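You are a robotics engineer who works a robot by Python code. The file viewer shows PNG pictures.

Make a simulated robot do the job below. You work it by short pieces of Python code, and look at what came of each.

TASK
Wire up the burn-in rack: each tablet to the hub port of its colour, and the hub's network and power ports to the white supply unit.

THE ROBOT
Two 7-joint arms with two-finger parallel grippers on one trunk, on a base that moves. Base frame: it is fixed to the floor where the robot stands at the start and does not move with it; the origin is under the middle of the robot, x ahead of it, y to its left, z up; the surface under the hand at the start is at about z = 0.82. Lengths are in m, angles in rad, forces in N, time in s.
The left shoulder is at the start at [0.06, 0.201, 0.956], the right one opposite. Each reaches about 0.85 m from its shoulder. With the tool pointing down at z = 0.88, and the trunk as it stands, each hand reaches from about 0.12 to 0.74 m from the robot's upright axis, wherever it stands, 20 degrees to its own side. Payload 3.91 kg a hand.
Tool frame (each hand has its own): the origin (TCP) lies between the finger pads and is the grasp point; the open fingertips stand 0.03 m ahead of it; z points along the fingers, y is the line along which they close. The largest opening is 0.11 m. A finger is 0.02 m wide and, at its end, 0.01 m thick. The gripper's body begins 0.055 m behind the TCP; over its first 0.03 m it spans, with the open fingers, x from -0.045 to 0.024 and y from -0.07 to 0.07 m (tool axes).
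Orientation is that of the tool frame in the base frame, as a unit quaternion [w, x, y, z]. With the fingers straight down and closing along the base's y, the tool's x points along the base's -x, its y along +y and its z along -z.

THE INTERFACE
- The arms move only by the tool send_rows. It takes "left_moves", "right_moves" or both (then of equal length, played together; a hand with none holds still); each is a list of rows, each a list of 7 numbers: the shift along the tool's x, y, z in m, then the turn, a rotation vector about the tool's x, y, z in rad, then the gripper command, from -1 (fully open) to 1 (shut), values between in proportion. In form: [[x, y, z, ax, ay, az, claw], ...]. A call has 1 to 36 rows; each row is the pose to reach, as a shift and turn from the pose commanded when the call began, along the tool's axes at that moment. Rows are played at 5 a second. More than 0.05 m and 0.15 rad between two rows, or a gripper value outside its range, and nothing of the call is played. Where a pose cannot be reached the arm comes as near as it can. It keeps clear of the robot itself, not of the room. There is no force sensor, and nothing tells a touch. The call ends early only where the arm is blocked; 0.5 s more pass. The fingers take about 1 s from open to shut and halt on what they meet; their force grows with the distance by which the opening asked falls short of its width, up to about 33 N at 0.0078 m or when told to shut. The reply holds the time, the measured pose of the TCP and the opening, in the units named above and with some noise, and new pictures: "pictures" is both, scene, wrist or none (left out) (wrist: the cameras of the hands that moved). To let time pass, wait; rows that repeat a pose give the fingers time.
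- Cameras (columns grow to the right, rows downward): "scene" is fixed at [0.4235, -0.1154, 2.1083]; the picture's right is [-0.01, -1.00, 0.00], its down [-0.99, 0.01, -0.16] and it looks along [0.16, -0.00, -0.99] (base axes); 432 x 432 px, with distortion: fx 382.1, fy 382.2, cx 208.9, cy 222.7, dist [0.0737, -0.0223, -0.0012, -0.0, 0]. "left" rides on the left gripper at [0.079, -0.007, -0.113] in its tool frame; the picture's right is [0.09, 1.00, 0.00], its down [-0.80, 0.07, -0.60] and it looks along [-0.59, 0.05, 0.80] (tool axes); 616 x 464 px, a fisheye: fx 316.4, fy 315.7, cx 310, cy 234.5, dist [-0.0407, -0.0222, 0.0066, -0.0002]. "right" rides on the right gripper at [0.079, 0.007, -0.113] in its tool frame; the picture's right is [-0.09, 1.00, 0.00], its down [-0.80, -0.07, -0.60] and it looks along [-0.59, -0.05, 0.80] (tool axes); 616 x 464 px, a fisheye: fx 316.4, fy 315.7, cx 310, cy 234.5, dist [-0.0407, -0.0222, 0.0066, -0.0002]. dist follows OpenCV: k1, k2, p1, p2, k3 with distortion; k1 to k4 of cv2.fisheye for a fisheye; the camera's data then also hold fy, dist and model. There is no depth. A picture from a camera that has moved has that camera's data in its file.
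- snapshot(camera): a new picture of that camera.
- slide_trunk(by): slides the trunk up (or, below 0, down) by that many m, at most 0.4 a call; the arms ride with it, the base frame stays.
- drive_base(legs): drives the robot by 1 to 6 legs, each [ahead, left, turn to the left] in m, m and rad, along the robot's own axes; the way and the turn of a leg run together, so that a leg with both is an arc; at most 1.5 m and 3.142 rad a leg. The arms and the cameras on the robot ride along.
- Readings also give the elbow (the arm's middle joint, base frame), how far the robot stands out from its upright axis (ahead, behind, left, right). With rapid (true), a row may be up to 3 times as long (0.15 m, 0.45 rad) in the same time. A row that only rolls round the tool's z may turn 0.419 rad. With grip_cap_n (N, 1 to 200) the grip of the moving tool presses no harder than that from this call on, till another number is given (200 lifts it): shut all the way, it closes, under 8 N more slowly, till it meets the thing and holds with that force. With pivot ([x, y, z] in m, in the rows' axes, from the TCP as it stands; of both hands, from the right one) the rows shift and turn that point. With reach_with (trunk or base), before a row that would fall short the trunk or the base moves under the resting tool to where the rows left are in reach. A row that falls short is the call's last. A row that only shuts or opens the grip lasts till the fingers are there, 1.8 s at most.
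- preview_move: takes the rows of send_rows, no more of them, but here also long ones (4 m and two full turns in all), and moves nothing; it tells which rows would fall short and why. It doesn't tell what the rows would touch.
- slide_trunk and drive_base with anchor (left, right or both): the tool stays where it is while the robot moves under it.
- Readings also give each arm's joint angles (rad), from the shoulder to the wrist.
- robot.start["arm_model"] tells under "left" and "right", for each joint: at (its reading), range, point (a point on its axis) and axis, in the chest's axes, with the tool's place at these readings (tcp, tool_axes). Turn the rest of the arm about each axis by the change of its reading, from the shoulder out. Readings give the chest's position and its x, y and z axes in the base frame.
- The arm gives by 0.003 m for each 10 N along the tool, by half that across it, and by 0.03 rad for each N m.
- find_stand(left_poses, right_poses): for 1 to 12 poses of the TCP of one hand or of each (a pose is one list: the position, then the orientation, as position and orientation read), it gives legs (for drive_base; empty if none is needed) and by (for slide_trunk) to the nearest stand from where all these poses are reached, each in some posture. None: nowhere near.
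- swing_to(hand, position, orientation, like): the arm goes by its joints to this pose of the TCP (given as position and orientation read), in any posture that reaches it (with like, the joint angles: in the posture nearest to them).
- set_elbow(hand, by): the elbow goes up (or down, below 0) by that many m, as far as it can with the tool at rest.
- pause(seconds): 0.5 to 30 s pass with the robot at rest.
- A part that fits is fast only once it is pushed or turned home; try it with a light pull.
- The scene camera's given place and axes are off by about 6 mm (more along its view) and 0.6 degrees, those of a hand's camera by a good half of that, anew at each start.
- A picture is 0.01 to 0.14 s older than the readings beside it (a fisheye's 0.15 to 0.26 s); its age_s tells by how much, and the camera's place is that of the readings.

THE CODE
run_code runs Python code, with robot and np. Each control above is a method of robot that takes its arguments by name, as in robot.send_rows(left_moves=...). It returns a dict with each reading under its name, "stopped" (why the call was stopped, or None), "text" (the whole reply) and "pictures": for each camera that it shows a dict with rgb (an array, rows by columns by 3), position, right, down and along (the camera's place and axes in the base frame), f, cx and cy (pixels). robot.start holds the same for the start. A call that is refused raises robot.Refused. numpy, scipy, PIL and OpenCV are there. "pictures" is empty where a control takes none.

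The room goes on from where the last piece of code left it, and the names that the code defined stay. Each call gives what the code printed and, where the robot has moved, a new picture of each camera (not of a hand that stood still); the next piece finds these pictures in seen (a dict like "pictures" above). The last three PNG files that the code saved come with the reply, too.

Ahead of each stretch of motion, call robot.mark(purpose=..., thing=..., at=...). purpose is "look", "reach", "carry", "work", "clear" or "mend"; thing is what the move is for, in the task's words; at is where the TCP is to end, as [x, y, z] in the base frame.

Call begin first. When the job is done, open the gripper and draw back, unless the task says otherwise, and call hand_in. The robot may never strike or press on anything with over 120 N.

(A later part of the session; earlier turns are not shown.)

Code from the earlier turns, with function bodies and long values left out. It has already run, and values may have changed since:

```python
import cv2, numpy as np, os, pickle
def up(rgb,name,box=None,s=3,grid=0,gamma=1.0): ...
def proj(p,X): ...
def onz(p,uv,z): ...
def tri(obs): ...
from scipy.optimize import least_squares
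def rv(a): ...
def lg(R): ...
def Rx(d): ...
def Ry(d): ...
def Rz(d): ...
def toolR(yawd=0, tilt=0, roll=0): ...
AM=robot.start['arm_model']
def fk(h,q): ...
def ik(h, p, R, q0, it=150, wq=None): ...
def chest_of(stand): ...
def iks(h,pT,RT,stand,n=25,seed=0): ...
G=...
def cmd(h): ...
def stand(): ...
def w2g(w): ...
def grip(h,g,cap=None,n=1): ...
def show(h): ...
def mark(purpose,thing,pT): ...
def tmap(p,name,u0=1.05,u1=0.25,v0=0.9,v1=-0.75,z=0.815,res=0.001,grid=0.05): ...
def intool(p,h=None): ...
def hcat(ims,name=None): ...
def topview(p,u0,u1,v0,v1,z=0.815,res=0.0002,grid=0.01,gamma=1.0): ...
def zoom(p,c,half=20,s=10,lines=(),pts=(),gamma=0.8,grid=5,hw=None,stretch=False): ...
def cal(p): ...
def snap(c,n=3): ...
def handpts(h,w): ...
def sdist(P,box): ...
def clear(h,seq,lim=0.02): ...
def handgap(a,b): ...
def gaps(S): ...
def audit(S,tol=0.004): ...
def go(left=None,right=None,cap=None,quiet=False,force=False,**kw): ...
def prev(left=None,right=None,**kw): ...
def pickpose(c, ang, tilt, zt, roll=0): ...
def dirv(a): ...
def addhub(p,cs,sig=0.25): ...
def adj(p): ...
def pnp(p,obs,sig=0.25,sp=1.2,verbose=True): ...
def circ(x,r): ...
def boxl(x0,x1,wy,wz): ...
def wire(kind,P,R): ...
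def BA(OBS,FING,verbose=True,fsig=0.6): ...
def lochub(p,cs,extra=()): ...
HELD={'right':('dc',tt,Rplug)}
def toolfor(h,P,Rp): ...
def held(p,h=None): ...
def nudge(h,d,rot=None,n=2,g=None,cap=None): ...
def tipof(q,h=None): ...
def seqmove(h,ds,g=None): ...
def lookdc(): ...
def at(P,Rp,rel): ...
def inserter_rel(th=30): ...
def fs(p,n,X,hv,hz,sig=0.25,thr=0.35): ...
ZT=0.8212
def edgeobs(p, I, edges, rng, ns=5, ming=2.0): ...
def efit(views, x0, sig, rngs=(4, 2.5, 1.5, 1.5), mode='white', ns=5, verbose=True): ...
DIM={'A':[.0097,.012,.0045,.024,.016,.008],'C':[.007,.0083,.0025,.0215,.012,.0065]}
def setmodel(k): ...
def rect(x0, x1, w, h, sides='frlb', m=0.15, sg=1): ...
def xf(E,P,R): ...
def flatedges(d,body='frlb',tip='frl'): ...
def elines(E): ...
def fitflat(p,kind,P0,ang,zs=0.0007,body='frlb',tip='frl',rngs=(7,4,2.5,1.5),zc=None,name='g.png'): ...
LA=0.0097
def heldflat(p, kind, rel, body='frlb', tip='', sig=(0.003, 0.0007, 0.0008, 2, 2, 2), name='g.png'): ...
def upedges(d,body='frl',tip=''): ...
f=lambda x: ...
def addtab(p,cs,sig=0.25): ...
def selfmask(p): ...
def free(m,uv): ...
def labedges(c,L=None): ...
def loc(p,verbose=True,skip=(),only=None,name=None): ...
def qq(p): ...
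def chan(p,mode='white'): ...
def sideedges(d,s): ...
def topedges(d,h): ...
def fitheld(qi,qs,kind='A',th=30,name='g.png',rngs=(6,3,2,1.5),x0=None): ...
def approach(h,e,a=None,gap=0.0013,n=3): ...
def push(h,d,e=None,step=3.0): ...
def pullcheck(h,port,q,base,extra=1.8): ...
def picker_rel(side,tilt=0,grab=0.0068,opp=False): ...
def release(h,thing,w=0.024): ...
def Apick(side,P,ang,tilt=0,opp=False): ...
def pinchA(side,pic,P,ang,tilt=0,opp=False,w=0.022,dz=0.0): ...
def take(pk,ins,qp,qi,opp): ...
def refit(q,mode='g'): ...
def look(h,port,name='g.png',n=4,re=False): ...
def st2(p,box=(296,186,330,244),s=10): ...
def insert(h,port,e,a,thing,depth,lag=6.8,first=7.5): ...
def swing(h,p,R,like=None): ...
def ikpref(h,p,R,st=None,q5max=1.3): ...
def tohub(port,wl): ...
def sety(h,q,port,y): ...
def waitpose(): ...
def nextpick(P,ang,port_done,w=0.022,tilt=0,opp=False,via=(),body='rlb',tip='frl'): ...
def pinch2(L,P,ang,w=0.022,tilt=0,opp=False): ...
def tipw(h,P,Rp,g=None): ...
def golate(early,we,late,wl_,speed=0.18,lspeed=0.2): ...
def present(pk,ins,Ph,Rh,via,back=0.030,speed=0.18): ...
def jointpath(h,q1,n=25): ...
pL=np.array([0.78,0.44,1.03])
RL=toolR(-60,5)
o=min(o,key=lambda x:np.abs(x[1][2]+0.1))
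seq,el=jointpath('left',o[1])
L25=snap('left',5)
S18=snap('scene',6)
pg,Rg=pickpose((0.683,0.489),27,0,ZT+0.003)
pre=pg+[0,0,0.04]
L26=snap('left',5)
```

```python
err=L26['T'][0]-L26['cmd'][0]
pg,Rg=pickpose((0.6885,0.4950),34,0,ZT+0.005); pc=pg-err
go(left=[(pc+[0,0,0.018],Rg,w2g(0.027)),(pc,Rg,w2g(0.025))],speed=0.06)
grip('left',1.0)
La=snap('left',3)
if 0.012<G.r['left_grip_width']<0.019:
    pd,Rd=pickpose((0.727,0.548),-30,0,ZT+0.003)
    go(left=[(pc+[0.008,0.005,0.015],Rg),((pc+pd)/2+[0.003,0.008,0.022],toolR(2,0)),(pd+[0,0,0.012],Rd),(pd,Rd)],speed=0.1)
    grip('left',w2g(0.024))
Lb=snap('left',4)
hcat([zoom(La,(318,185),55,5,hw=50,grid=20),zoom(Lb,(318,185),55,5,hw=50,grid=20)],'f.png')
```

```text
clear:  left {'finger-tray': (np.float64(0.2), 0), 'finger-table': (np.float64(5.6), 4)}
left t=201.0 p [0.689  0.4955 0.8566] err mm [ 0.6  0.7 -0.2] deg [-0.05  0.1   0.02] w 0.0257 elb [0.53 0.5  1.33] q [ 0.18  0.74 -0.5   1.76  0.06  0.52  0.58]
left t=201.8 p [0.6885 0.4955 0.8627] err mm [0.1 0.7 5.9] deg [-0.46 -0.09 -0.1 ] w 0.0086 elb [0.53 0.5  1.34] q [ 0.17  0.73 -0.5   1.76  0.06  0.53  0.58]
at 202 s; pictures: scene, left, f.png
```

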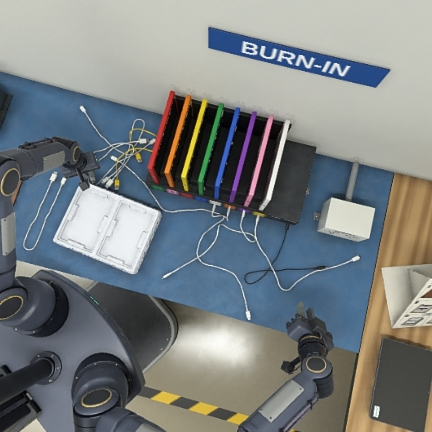

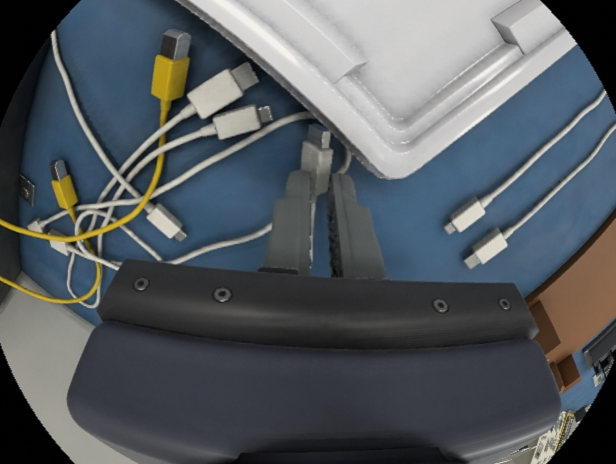

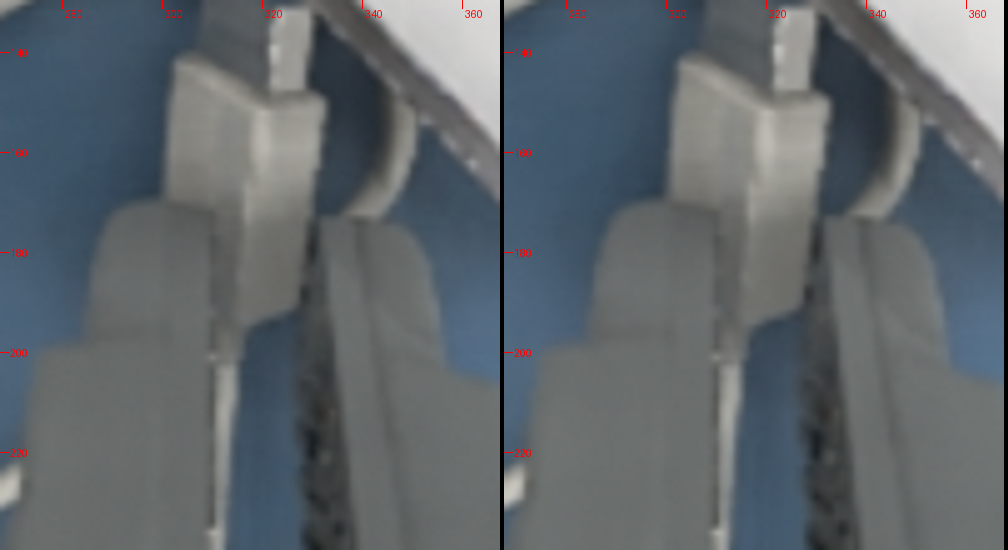

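```python
go(left=[(pc+[0.008,0.006,0.02],Rg)],speed=0.05)
La=snap('left',3)
zoom(La,(318,170),60,5,hw=60,grid=20).save('f.png')
```

```text
clear:  left {'finger-table': (np.float64(12.3), 0), 'finger-tray': (np.float64(8.8), 0)}
left t=202.9 p [0.6972 0.5015 0.877 ] err mm [0.8 0.6 0.2] deg [-0.1   0.21  0.02] w 0.0002 elb [0.53 0.5  1.34] q [ 0.17  0.71 -0.51  1.74  0.05  0.58  0.58]
at 203 s; pictures: scene, left, f.png
```

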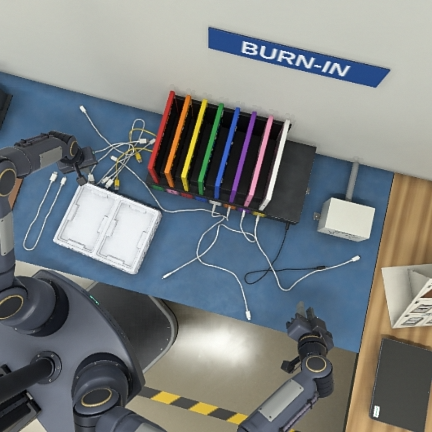

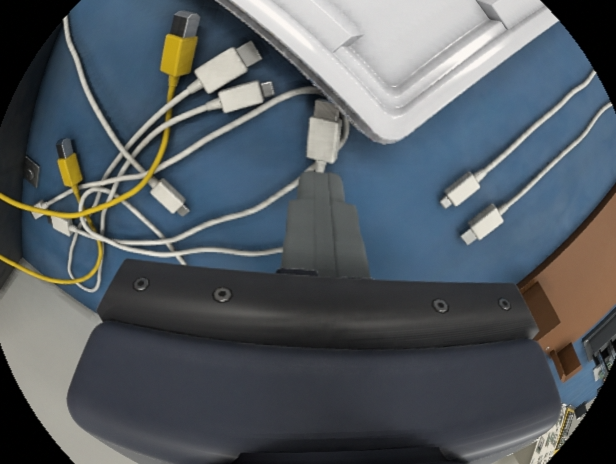

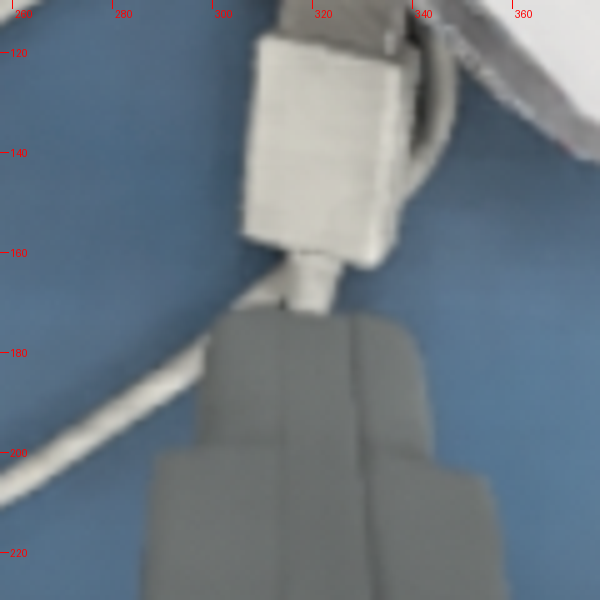

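```python
X=onz(L26,[(327.5,190),(328.3,215),(328.3,235)],ZT+0.004); print(X)
hd=np.degrees(np.arctan2(*(X[2]-X[0])[[1,0]])); c=X[0]+0.62*(X[2]-X[0]); print(hd,c)
pg,Rg=pickpose(c[:2],hd,0,ZT+0.0003); pc=pg-err
mark('mend','lead just behind the leaning USB-A plug',pg)
go(left=[(pc+[0,0,0.02],Rg,w2g(0.012)),(pc,Rg,w2g(0.011))],speed=0.06)
grip('left',1.0)
La=snap('left',3)
if 0.001<G.r['left_grip_width']<0.0045:
    pd,Rd=pickpose((0.757,0.552),-38,0,ZT+0.0005)
    go(left=[(pc+[0.012,0.008,0.018],Rg),((pc+pd)/2+[0.005,0.005,0.028],toolR(0,0)),(pd+[0,0,0.016],Rd),(pd,Rd)],speed=0.1)
Lb=snap('left',4)
hcat([zoom(La,(318,130),70,4,hw=50,grid=20),zoom(Lb,(318,130),70,4,hw=50,grid=20)],'f.png')
```

```text
[[0.698  0.5063 0.8252]
 [0.7137 0.5175 0.8252]
 [0.7276 0.5269 0.8252]]
34.75881057149588 [0.7164 0.5191 0.8252]
clear:  left {'finger-table': (np.float64(0.9), 5)}
left t=204.9 p [0.7165 0.5181 0.8524] err mm [ 0.2 -0.8  0.3] deg [ 0.26 -0.01  0.07] w 0.0157 elb [0.55 0.51 1.32] q [ 0.25  0.78 -0.48  1.65  0.08  0.57  0.54]
left t=205.5 p [0.7169 0.5185 0.8529] err mm [ 0.6 -0.4  0.8] deg [0.31 0.15 0.07] w 0.0022 elb [0.55 0.51 1.32] q [ 0.25  0.78 -0.49  1.65  0.07  0.58  0.54]
clear:  left {'finger-table': (np.float64(0.5), 14)}
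left t=209.0 p [0.7561 0.554  0.853 ] err mm [-0.9  2.   1.3] deg [0.13 0.09 0.26] w 0.0022 elb [0.55 0.57 1.3 ] q [ 0.55  0.78 -0.17  1.47 -0.25  0.7  -0.56]
at 209 s; pictures: scene, left, f.png
```

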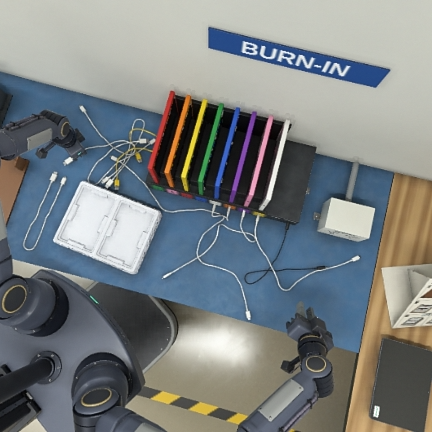

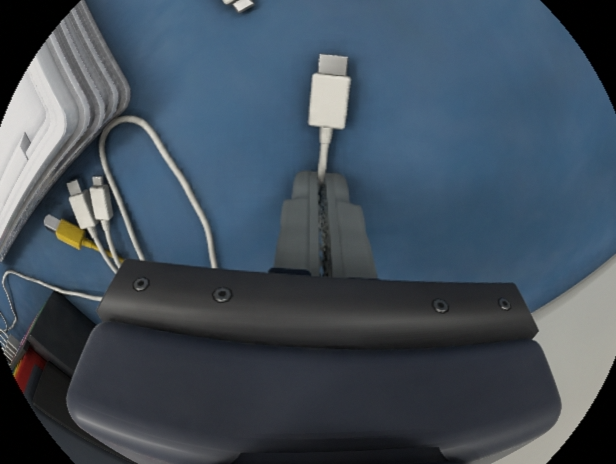

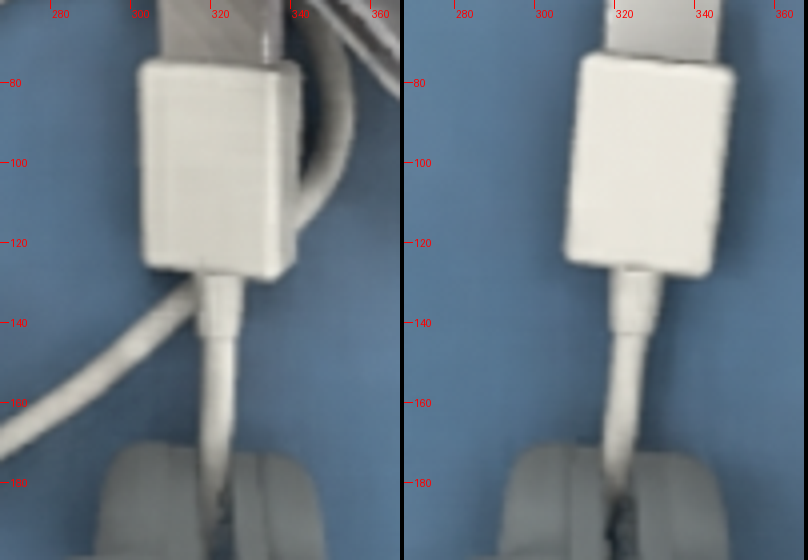

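```python
P1,a1=fitflat(Lb,'A',onz(Lb,(333,55),ZT+0.006)[0],142,zs=0.00003,rngs=(6,4,2.5,1.5),name=None)
t,R=Lb['T']; relB=((P1-t)@R,R.T@Rz(a1)); HELD['left']=('A',relB[0],relB[1]@Rx(90)); print(relB)
p0,R0_=cmd('left')
Ph=np.array([0.60,0.14,0.975]); Rh=Rz(20)@Rx(35)
w1=[(p0+[0,-0.005,0.06],R0_),tipw('left',(0.76,0.50,1.12),Rz(90)@Rx(60)),tipw('left',(0.80,0.47,1.35),Rz(55)@Rx(30)),tipw('left',(0.79,0.46,1.52),Rz(45)@Rx(10))]
w2=[tipw('left',(0.62,0.22,1.47),Rz(30)@Rx(20)),tipw('left',(0.51,0.04,1.41),Rz(25)@Rx(25))]
w3=[tipw('left',(0.53,0.06,1.27),Rz(25)@Rx(30)),tipw('left',Ph,Rh)]
prev(left=w1); prev(left=w1+w2+w3)
```

```text
fit [  0.7023   0.5935   0.8252 143.4709] sd [0.0001 0.0001 0.     0.1762] n 28 edge res {'0.0': 0.17, '0.1': 0.03, '0.2': -0.02, '0.3': 0.3, '0.4': -1.43, '0.5': -0.08, '0.6': -1.45}
(array([ 0.068 , -0.0011,  0.0268]), array([[ 0.9998, -0.0222,  0.0013],
       [-0.0222, -0.9998,  0.0003],
       [ 0.0013, -0.0003, -1.    ]]))
23 rows: every row is in reach  left {'finger-table': (np.float64(13.1), 0)}
50 rows: every row is in reach  left {'finger-table': (np.float64(12.3), 0)}
at 209 s; pictures: scene
```

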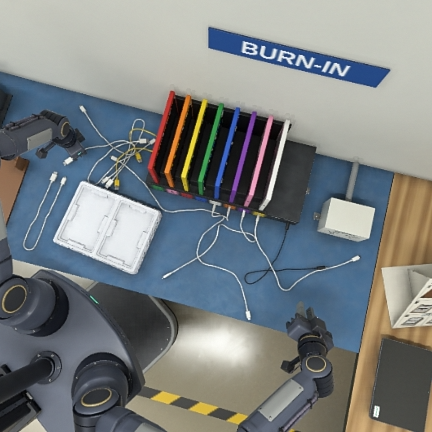

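```python
mark('carry','white cable, lifting it clear of the pile',w1[-1][0])
go(left=w1,speed=0.2)
S19=snap('scene',4)
zoom(S19,(100,140),75,5,hw=75,grid=20).save('f.png')
```

```text
clear:  left {'finger-table': (np.float64(13.1), 0)}
left t=214.3 p [0.7229 0.4288 1.5225] err mm [-0.3 -1.7 -1.7] deg [ 0.13 -0.22  0.13] w 0.0022 elb [0.3  0.64 1.43] q [-0.11 -0.13 -0.24  1.18  0.36  0.8  -2.3 ]
at 215 s; pictures: scene, left, f.png
```

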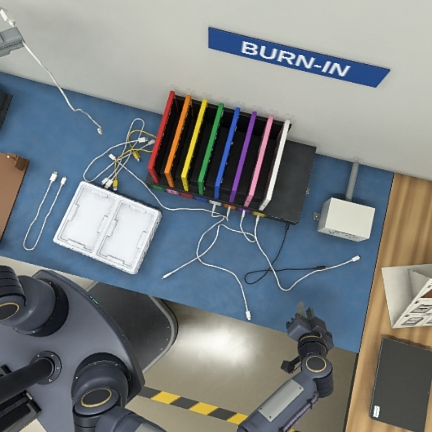

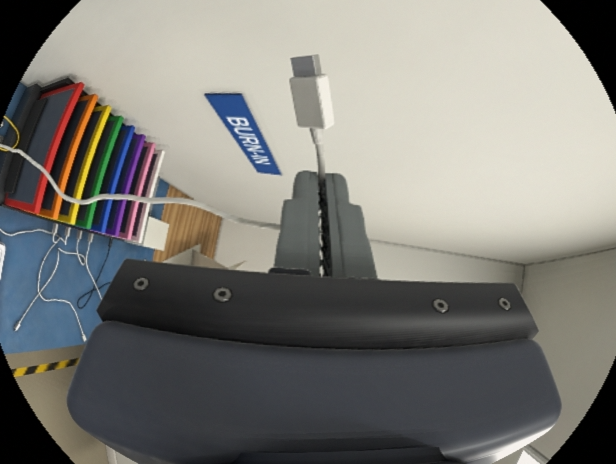

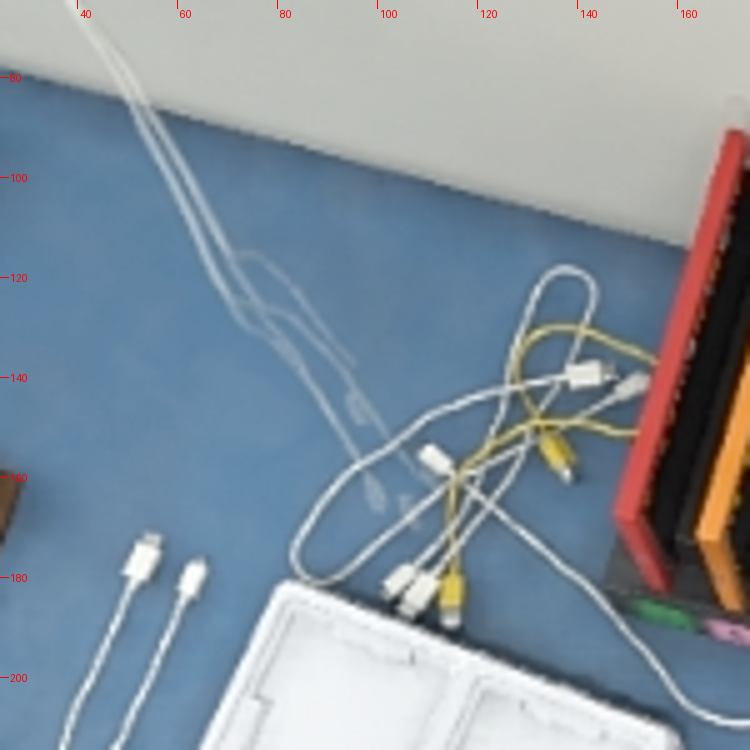

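```python
t0=np.array([0.555,0.06,1.35]); Rfr=Rz(25)@Rx(25)
mark('carry','white cable, laying its USB-C end on the free bench front',tipw('left',t0,Rfr)[0])
go(left=[tipw('left',(0.64,0.27,1.46),Rz(32)@Rx(20)),tipw('left',t0,Rfr)],speed=0.16)
Ss=[snap('scene',1) for i in range(3)]; R23=snap('right',1); La=snap('left',1)
hcat([topview(S,0.66,0.32,0.2,-0.16,z=ZT+.05,res=0.001,grid=0.05) for S in Ss],'f.png')
```

```text
left t=220.1 p [0.4875 0.0526 1.3591] err mm [ 4.5 -0.7 -1.8] deg [-0.01  0.01  0.12] w 0.0022 elb [0.4  0.54 1.43] q [-0.32  0.3   0.63  1.56 -1.04  0.64 -0.84]
at 221 s; pictures: scene, left, f.png
```

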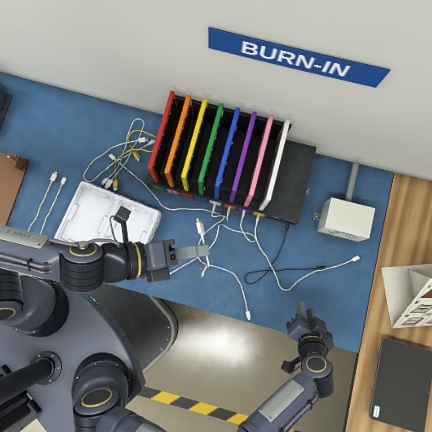

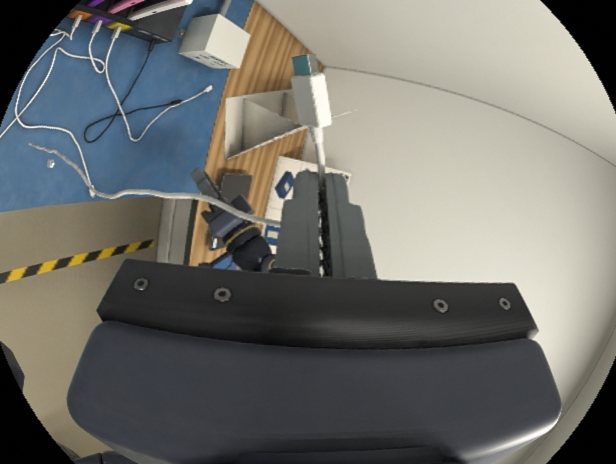

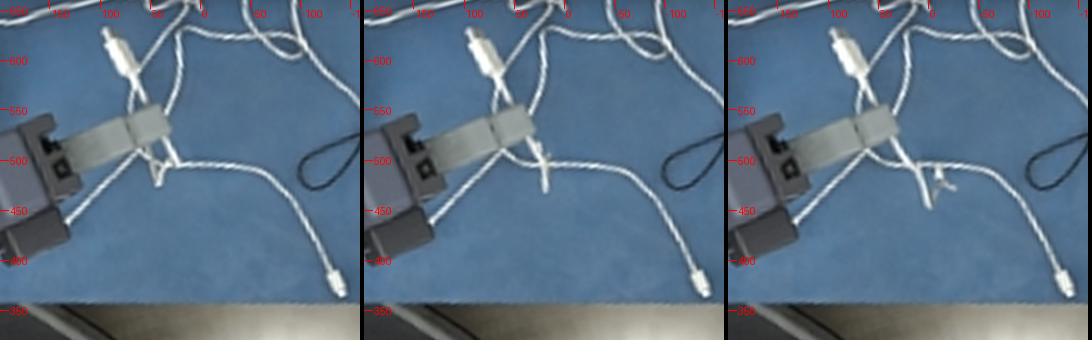

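```python
S=snap('scene',4); L=snap('left',4); Rr=snap('right',3)
tmap(S,'a.png',u0=1.0,u1=0.25,v0=0.8,v1=-0.6,z=ZT,res=0.001)
up(L['rgb'],'b.png',s=2,grid=50)
up(Rr['rgb'],'c.png',s=2,grid=50)
show('left'); show('right'); print(stand())
```

```text
left t=220.1 p [0.4875 0.0526 1.3591] err mm [ 4.5 -0.7 -1.8] deg [-0.01  0.01  0.12] w 0.0022 elb [0.4  0.54 1.43] q [-0.32  0.3   0.63  1.56 -1.04  0.64 -0.84]
right t=220.1 p [ 0.4279 -0.2682  1.0353] err mm [-2.1  1.8  5.3] deg [-0.2   0.04  0.1 ] w 0.0228 elb [ 0.09 -0.09  1.32] q [ 0.61  0.66  0.3   1.28  0.12  0.8  -0.8 ]
[  0.118    0.3772 -32.7003   1.1134]
at 225 s; pictures: a.png, b.png, c.png
```

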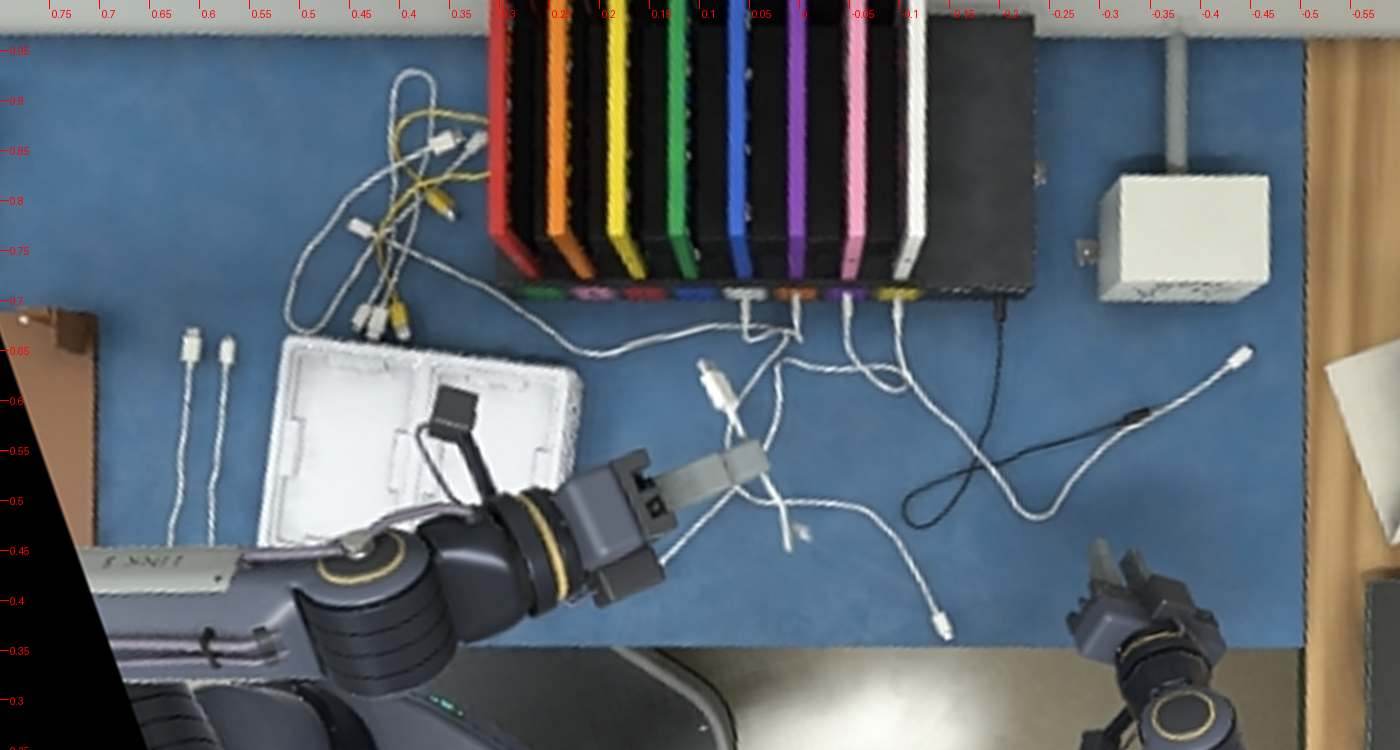

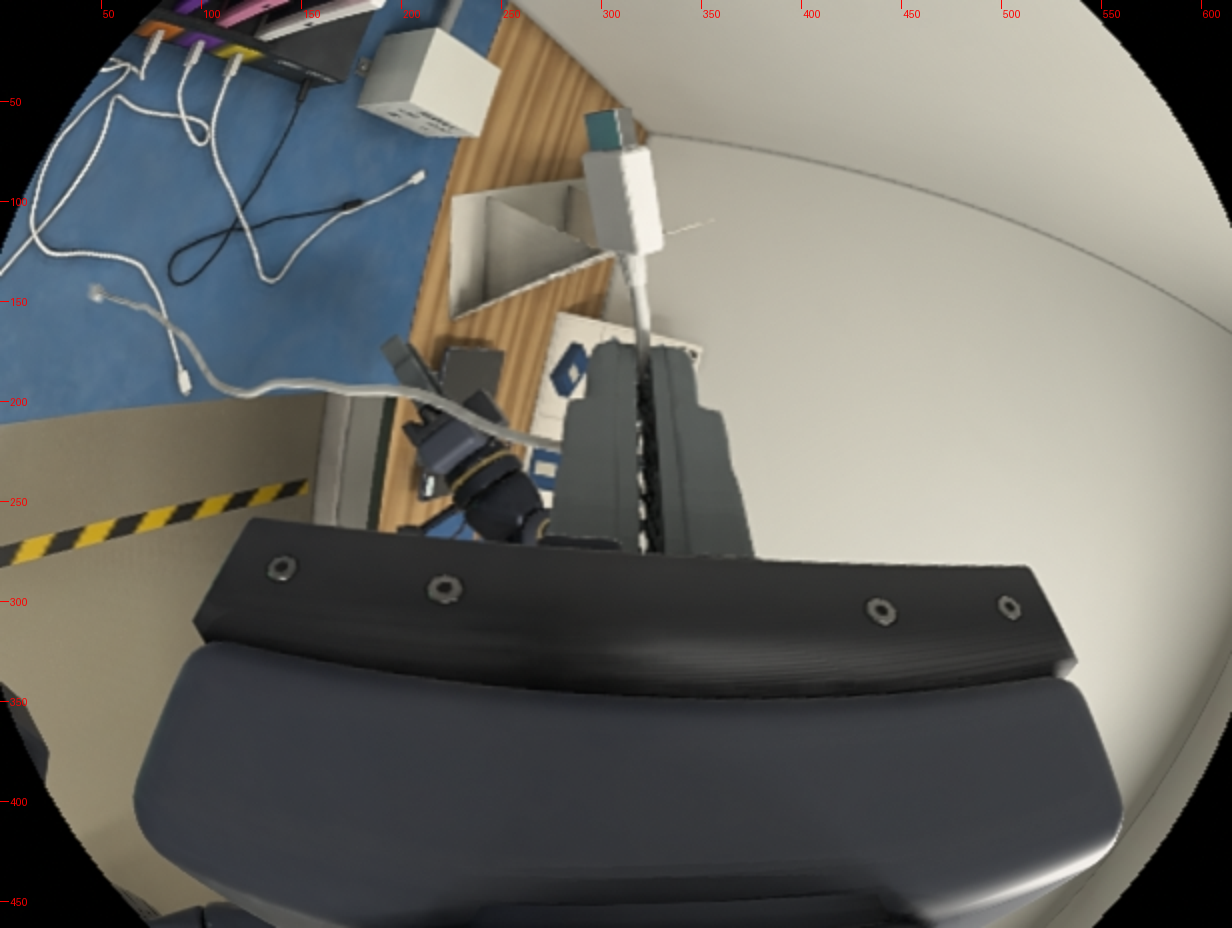

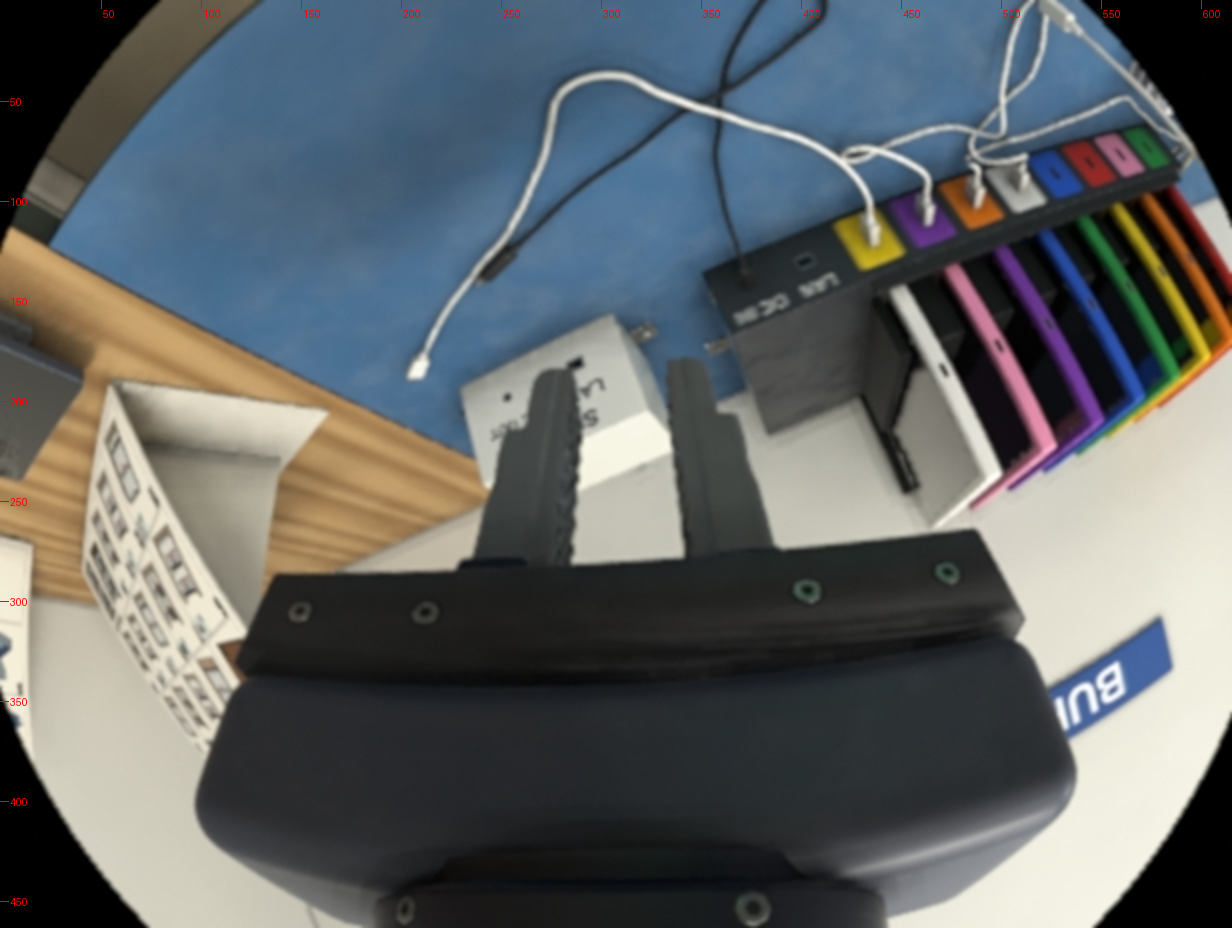

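```python
q=intool(L)
k,tt,Rt=HELD['left']
zoom(q,(310,105),60,7,hw=45,lines=wire('A',tt,Rt),grid=10).save('a.png')
zoom(q,(310,105),60,7,hw=45,grid=10).save('b.png')
print(DIM, LA)
```

```text
{'A': [0.0097, 0.0123, 0.0045, 0.0231, 0.0158, 0.008], 'C': [0.0067, 0.0081, 0.0025, 0.021, 0.0123, 0.0065]} 0.0097
at 225 s; pictures: a.png, b.png
```

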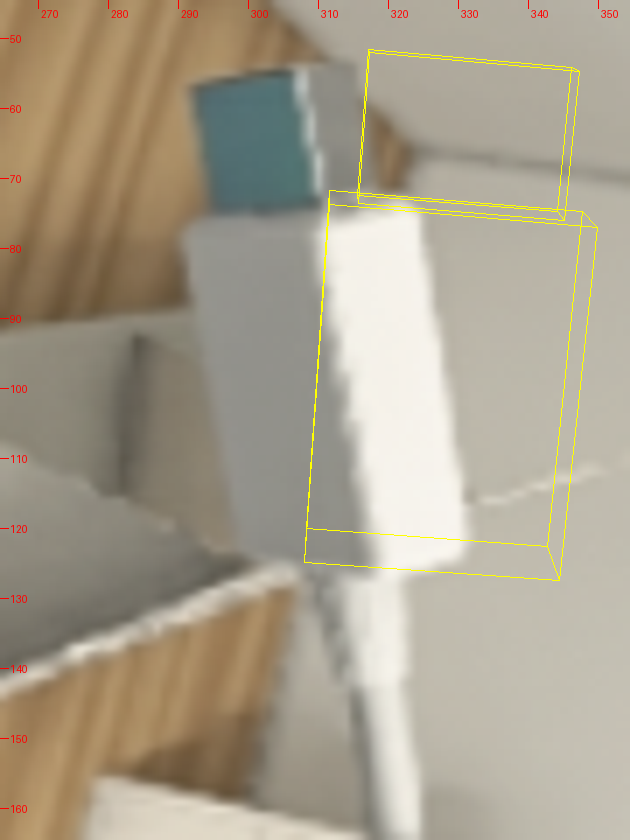

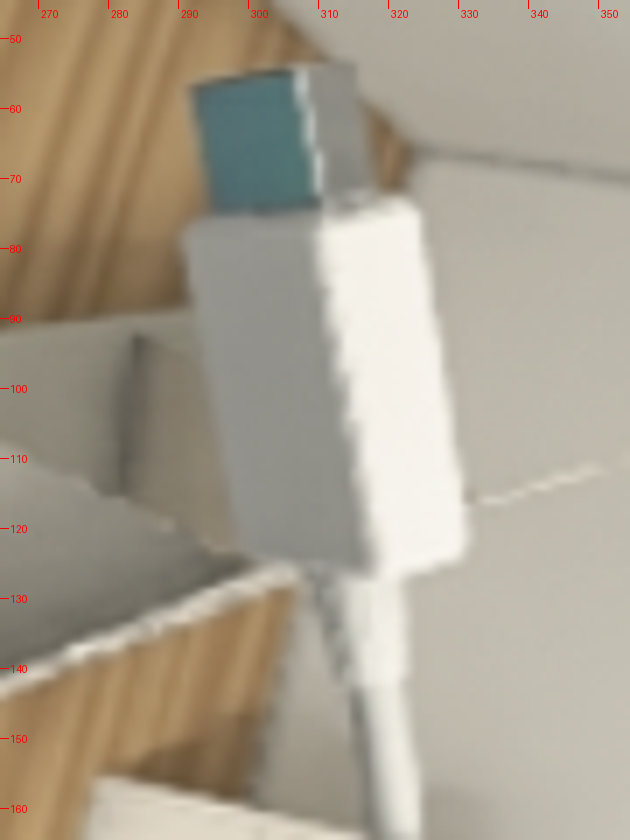

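```python
print(np.array(AM['left']['range']).T); print(np.array(AM['right']['range']).T)
lt,wt,tk,lb,wb,tb=DIM['A']
X=np.array([[0,tk/2,-wt/2],[0,tk/2,wt/2],[0,-tk/2,wt/2],[-lt,tb/2,-wb/2],[-lt,tb/2,wb/2],[-lt,-tb/2,wb/2],[-lt-lb,tb/2,-wb/2],[-lt-lb,tb/2,wb/2],[-lt-lb,-tb/2,wb/2]])
uv=np.array([(292,56.7),(307,54.3),(315.5,53.5),(290.5,76.5),(309.5,76),(324,73),(298.5,123.5),(318,127),(331.5,123)])
def f(x):
    R=Rt@rv(x[3:]); P=tt+x[:3]
    back=P+R@[-lt-lb-0.012,0,0]
    return np.r_[(proj(q,X@R.T+P)-uv).ravel(),(back[2]-0.027)/0.002]
for r0 in (0.9,-0.9):
    s=least_squares(f,[0,-.008,0,r0,0,0]); R1=Rt@rv(s.x[3:]); P1=tt+s.x[:3]; print(s.cost,P1,np.degrees(s.x[3:]),np.round(s.fun,1)); print(R1)
    if r0==0.9 or s.cost<best[0]: best=(s.cost,P1,R1)
_,P1,R1=best
zoom(q,(310,105),60,7,hw=45,lines=wire('A',P1,R1),grid=10).save('a.png')
```

```text
[[-2.2515 -1.4661 -2.5656  0.0349 -2.8623 -2.0071 -3.002 ]
 [ 2.2515  2.0595  2.5656  2.6529  2.8623  2.0071  3.002 ]]
[[-2.2515 -1.4661 -2.5656  0.0349 -2.8623 -2.0071 -3.002 ]
 [ 2.2515  2.0595  2.5656  2.6529  2.8623  2.0071  3.002 ]]
1.9572533485523278 [ 0.0657 -0.0129  0.0322] [-55.7978  13.2413   2.5559] [-0.  -0.1 -0.2 -0.2  0.2 -0.6 -0.3  0.6 -0.3 -0.2  0.8  0.1 -0.1  0.2 -0.6  0.2  0.7  0.   1.1]
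[[ 0.9695 -0.1583  0.1874]
 [-0.2359 -0.8107  0.5359]
 [ 0.0671 -0.5637 -0.8233]]
1.9572533485468921 [ 0.0657 -0.0129  0.0322] [-55.7978  13.2413   2.5559] [-0.  -0.1 -0.2 -0.2  0.2 -0.6 -0.3  0.6 -0.3 -0.2  0.8  0.1 -0.1  0.2 -0.6  0.2  0.7  0.   1.1]
[[ 0.9695 -0.1583  0.1874]
 [-0.2359 -0.8107  0.5359]
 [ 0.0671 -0.5637 -0.8233]]
at 225 s; pictures: a.png
```

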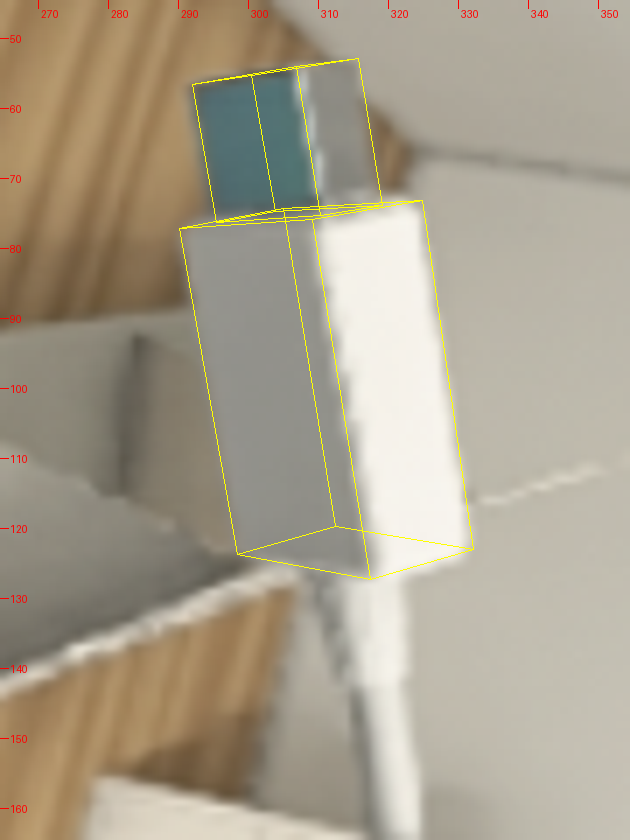

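```python
HELD['left']=('A',P1,R1@Rx(180))
st=stand(); c,C=chest_of(st)
qL0=np.array(G.r['left_joint angles']); qR0=np.array(G.r['right_joint angles'])
def ikl(h,p,R,q0,st=None):
    c,C=chest_of(stand() if st is None else st); q,e=ik(h,C.T@(p-c),C.T@R,q0,80); lo,hi=np.array(AM[h]['range']).T
    return q,e,np.minimum(q-lo,hi-q).min(),C@fk(h,q)[2][3]+c
out=[]
for P in [(0.55,0.12,1.05),(0.58,0.12,1.12),(0.52,0.16,1.05),(0.58,0.05,1.05)]:
  for ps in (-30,-15,0,15):
    for pt in (-60,-30,0,30,60,85):
      for ro in (70,85,100):
        Rp=Rz(ps)@Ry(pt)@Rx(ro); pa,Ra=toolfor('left',P,Rp); pb,Rb=at(P,Rp,inserter_rel())
        a=ikl('left',pa,Ra,qL0); b=ikl('right',pb,Rb,qR0)
        if a[1]>1e-3 or b[1]>1e-3: continue
        cl={**clear('left',[(pa,Ra,1)],0.03),**clear('right',[(pb,Rb,.6)],0.03)}
        out.append((np.linalg.norm(a[0]-qL0)+np.linalg.norm(b[0]-qR0),P,ps,pt,ro,round(a[2],2),round(b[2],2),np.round(a[0],2),np.round(b[0],2),np.round(a[3],2),np.round(b[3],2),cl))
out.sort(key=lambda a:a[0])
for o in out[:14]: print(o)
print(len(out))
```

```text
(np.float64(3.518596092342709), (0.58, 0.05, 1.05), -30, 60, 100, np.float64(0.73), np.float64(0.91), array([ 0.41,  0.89,  0.55,  1.92, -1.37, -0.88, -0.58]), array([0.33, 0.69, 0.43, 1.74, 1.03, 0.62, 0.44]), array([0.57, 0.53, 1.28]), array([ 0.14, -0.06,  1.34]), {})
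(np.float64(3.5935893130891983), (0.58, 0.05, 1.05), -15, 30, 100, np.float64(0.53), np.float64(0.99), array([-0.02,  0.99,  0.06,  2.  , -0.97, -1.48, -1.32]), array([ 0.53,  0.89,  0.59,  1.66,  0.98,  0.83, -0.2 ]), array([0.55, 0.41, 1.29]), array([ 0.14, -0.11,  1.27]), {})
(np.float64(3.6807269741298922), (0.58, 0.05, 1.05), -15, 60, 100, np.float64(0.58), np.float64(1.04), array([-0.06,  0.79,  0.1 ,  2.07, -0.77, -1.2 , -0.8 ]), array([0.25, 0.77, 0.32, 1.5 , 0.8 , 0.96, 0.57]), array([0.51, 0.44, 1.34]), array([ 0.18, -0.06,  1.32]), {})
(np.float64(3.701362147082822), (0.58, 0.12, 1.12), -15, 30, 100, np.float64(0.44), np.float64(0.84), array([ 0.15,  0.68,  0.13,  2.21, -1.08, -1.41, -1.23]), array([ 0.44,  0.72,  0.68,  1.82,  1.15,  0.69, -0.19]), array([0.52, 0.5 , 1.35]), array([ 0.13, -0.08,  1.32]), {})
(np.float64(3.7141619360519753), (0.58, 0.05, 1.05), 0, 30, 100, np.float64(0.52), np.float64(0.83), array([ 0.04,  1.08,  0.31,  2.07, -0.67, -1.48, -1.7 ]), array([ 0.41,  0.97,  0.47,  1.39,  0.77,  1.17, -0.02]), array([0.56, 0.41, 1.26]), array([ 0.18, -0.11,  1.26]), {})
(np.float64(3.719815520731352), (0.58, 0.12, 1.12), -15, 60, 100, np.float64(0.42), np.float64(1.03), array([ 0.19,  0.47,  0.29,  2.23, -0.91, -1.06, -0.67]), array([0.12, 0.61, 0.35, 1.62, 0.86, 0.86, 0.69]), array([0.47, 0.54, 1.39]), array([ 0.16, -0.03,  1.37]), {})
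(np.float64(3.783426942587936), (0.58, 0.05, 1.05), -15, 0, 100, np.float64(0.45), np.float64(0.91), array([ 0.07,  1.16,  0.06,  1.81, -1.27, -1.56, -1.76]), array([ 0.7 ,  1.15,  0.76,  1.63,  0.95,  0.9 , -0.81]), array([0.57, 0.4 , 1.23]), array([ 0.13, -0.15,  1.18]), {'body-tray': (np.float64(27.5), 0)})
(np.float64(3.788170151529669), (0.58, 0.12, 1.12), 0, 30, 100, np.float64(0.34), np.float64(0.98), array([-0.09,  0.72,  0.07,  2.31, -0.63, -1.54, -1.46]), array([0.32, 0.8 , 0.53, 1.57, 0.89, 1.03, 0.03]), array([0.5 , 0.45, 1.36]), array([ 0.17, -0.08,  1.31]), {})
(np.float64(3.801595962228909), (0.55, 0.12, 1.05), -30, 60, 100, np.float64(0.51), np.float64(0.67), array([ 0.53,  0.75,  0.51,  2.15, -1.4 , -1.  , -0.63]), array([0.38, 0.64, 0.6 , 1.98, 1.28, 0.43, 0.2 ]), array([0.55, 0.57, 1.31]), array([ 0.13, -0.06,  1.34]), {})
(np.float64(3.802277178199092), (0.58, 0.05, 1.05), 0, 0, 70, np.float64(0.03), np.float64(0.97), array([ 0.65,  2.03,  1.06,  1.51, -2.04, -1.13, -2.01]), array([ 0.45,  0.93,  0.57,  1.42,  0.55,  1.04, -0.58]), array([0.54, 0.49, 0.91]), array([ 0.17, -0.11,  1.26]), {'body-table': (np.float64(-26.1), 0), 'body-tray': (np.float64(-14.1), 0)})
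(np.float64(3.8225874571189395), (0.58, 0.12, 1.12), 0, 0, 100, np.float64(0.39), np.float64(0.95), array([ 0.07,  0.9 ,  0.09,  2.18, -1.  , -1.61, -1.96]), array([ 0.5 ,  1.02,  0.73,  1.58,  0.92,  1.05, -0.59]), array([0.55, 0.45, 1.31]), array([ 0.17, -0.12,  1.23]), {})
(np.float64(3.827500428965159), (0.58, 0.05, 1.05), -15, 30, 85, np.float64(0.22), np.float64(1.09), array([-0.07,  1.17,  0.07,  1.96, -0.81, -1.79, -1.41]), array([ 0.39,  0.81,  0.47,  1.56,  0.75,  0.9 , -0.04]), array([0.55, 0.37, 1.25]), array([ 0.16, -0.09,  1.3 ]), {})
(np.float64(3.8289962193412417), (0.58, 0.05, 1.05), -30, 30, 85, np.float64(0.36), np.float64(0.86), array([ 0.09,  1.13,  0.11,  1.87, -1.17, -1.65, -1.2 ]), array([ 0.5 ,  0.76,  0.63,  1.79,  0.99,  0.52, -0.2 ]), array([0.57, 0.41, 1.24]), array([ 0.13, -0.09,  1.31]), {})
(np.float64(3.8321017588561217), (0.55, 0.12, 1.05), -15, 60, 100, np.float64(0.34), np.float64(0.88), array([ 0.08,  0.69,  0.12,  2.31, -0.86, -1.3 , -0.88]), array([0.25, 0.68, 0.39, 1.78, 0.92, 0.78, 0.45]), array([0.51, 0.49, 1.35]), array([ 0.16, -0.05,  1.34]), {})
242
at 225 s; pictures: none, as the robot has not moved
```

```python
Ph2=np.array([0.565,0.07,1.055]); Rh2=Rz(-20)@Ry(45)@Rx(100)
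p0,R0=cmd('left'); pa,Ra=toolfor('left',Ph2,Rh2); pb,Rb=at(Ph2,Rh2,inserter_rel())
g0=p0+R0@[0,0,0.027]; ga=pa+Ra@[0,0,0.027]; print(g0,ga); print(Ra,Rb)
def slerp(R0,R1,s): return R0@rv(lg(R0.T@R1)*s)
def gp(g,R): return (np.array(g)-R@[0,0,0.027],R)
via=[gp(g0+[-0.02,0.0,-0.065],slerp(R0,Ra,0.12)),gp(g0+[-0.015,0.05,-0.16],slerp(R0,Ra,0.55))]
prev(left=via+[(pa,Ra)],right=[(pb-0.08*Rb[:,2],Rb),(pb-0.03*Rb[:,2],Rb,w2g(0.022))],speed=0.15)
print(handgap((pa,Ra,1),(pb,Rb,w2g(0.02))))
```

```text
[0.4933 0.0312 1.3495] [0.5182 0.0864 1.1003]
[[ 0.8231  0.5679  0.0077]
 [-0.1325  0.2051 -0.9697]
 [-0.5523  0.7971  0.244 ]] [[-0.3493  0.595   0.7239]
 [ 0.6512 -0.4013  0.6441]
 [ 0.6738  0.6964 -0.2472]]
18 rows: every row is in reach  hands 12.5 mm at 17
0.012718293457728376
at 226 s; pictures: scene
```

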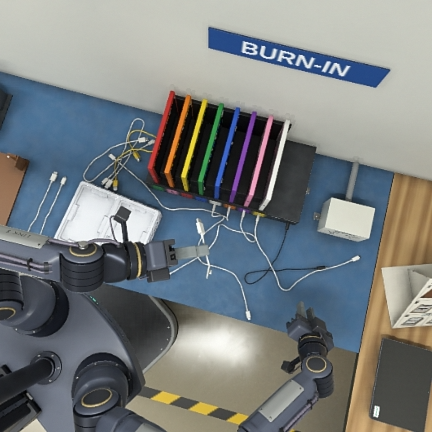

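```python
mark('carry','USB-A plug, to hand it to the right hand',pa)
golate('left',via+[(pa,Ra)],'right',[(pb-0.085*Rb[:,2],Rb),(pb-0.035*Rb[:,2],Rb,w2g(0.024))],0.14)
L=snap('left',4); Rr=snap('right',4)
up(L['rgb'],'a.png',s=2,grid=50); up(Rr['rgb'],'b.png',s=2,grid=50)
Pw,Rw=tipof(L)
hcat([zoom(L,proj(L,Pw-0.02*Rw[:,0])[0],55,6,hw=45,lines=held(L),grid=10),zoom(Rr,proj(Rr,Pw-0.02*Rw[:,0])[0],55,6,hw=45,lines=wire('A',Pw,Rw),grid=10)],'c.png')
```

```text
hands 14.1 mm at 16
left t=230.8 p [0.5191 0.113  1.0944] err mm [1.2 0.4 0.7] deg [-0.11  0.01  0.11] w 0.0022 elb [0.55 0.6  0.93] q [ 0.97  1.85  1.45  2.11 -2.88  0.16 -0.14]
right t=230.8 p [0.5055 0.0417 1.0838] err mm [-1.4  2.2 -3.2] deg [ 0.01 -0.17 -0.04] w 0.0228 elb [ 0.11 -0.08  1.33] q [0.49 0.66 0.47 1.82 1.05 0.81 0.04]
at 231 s; pictures: scene, right, left, a.png, b.png, c.png
```

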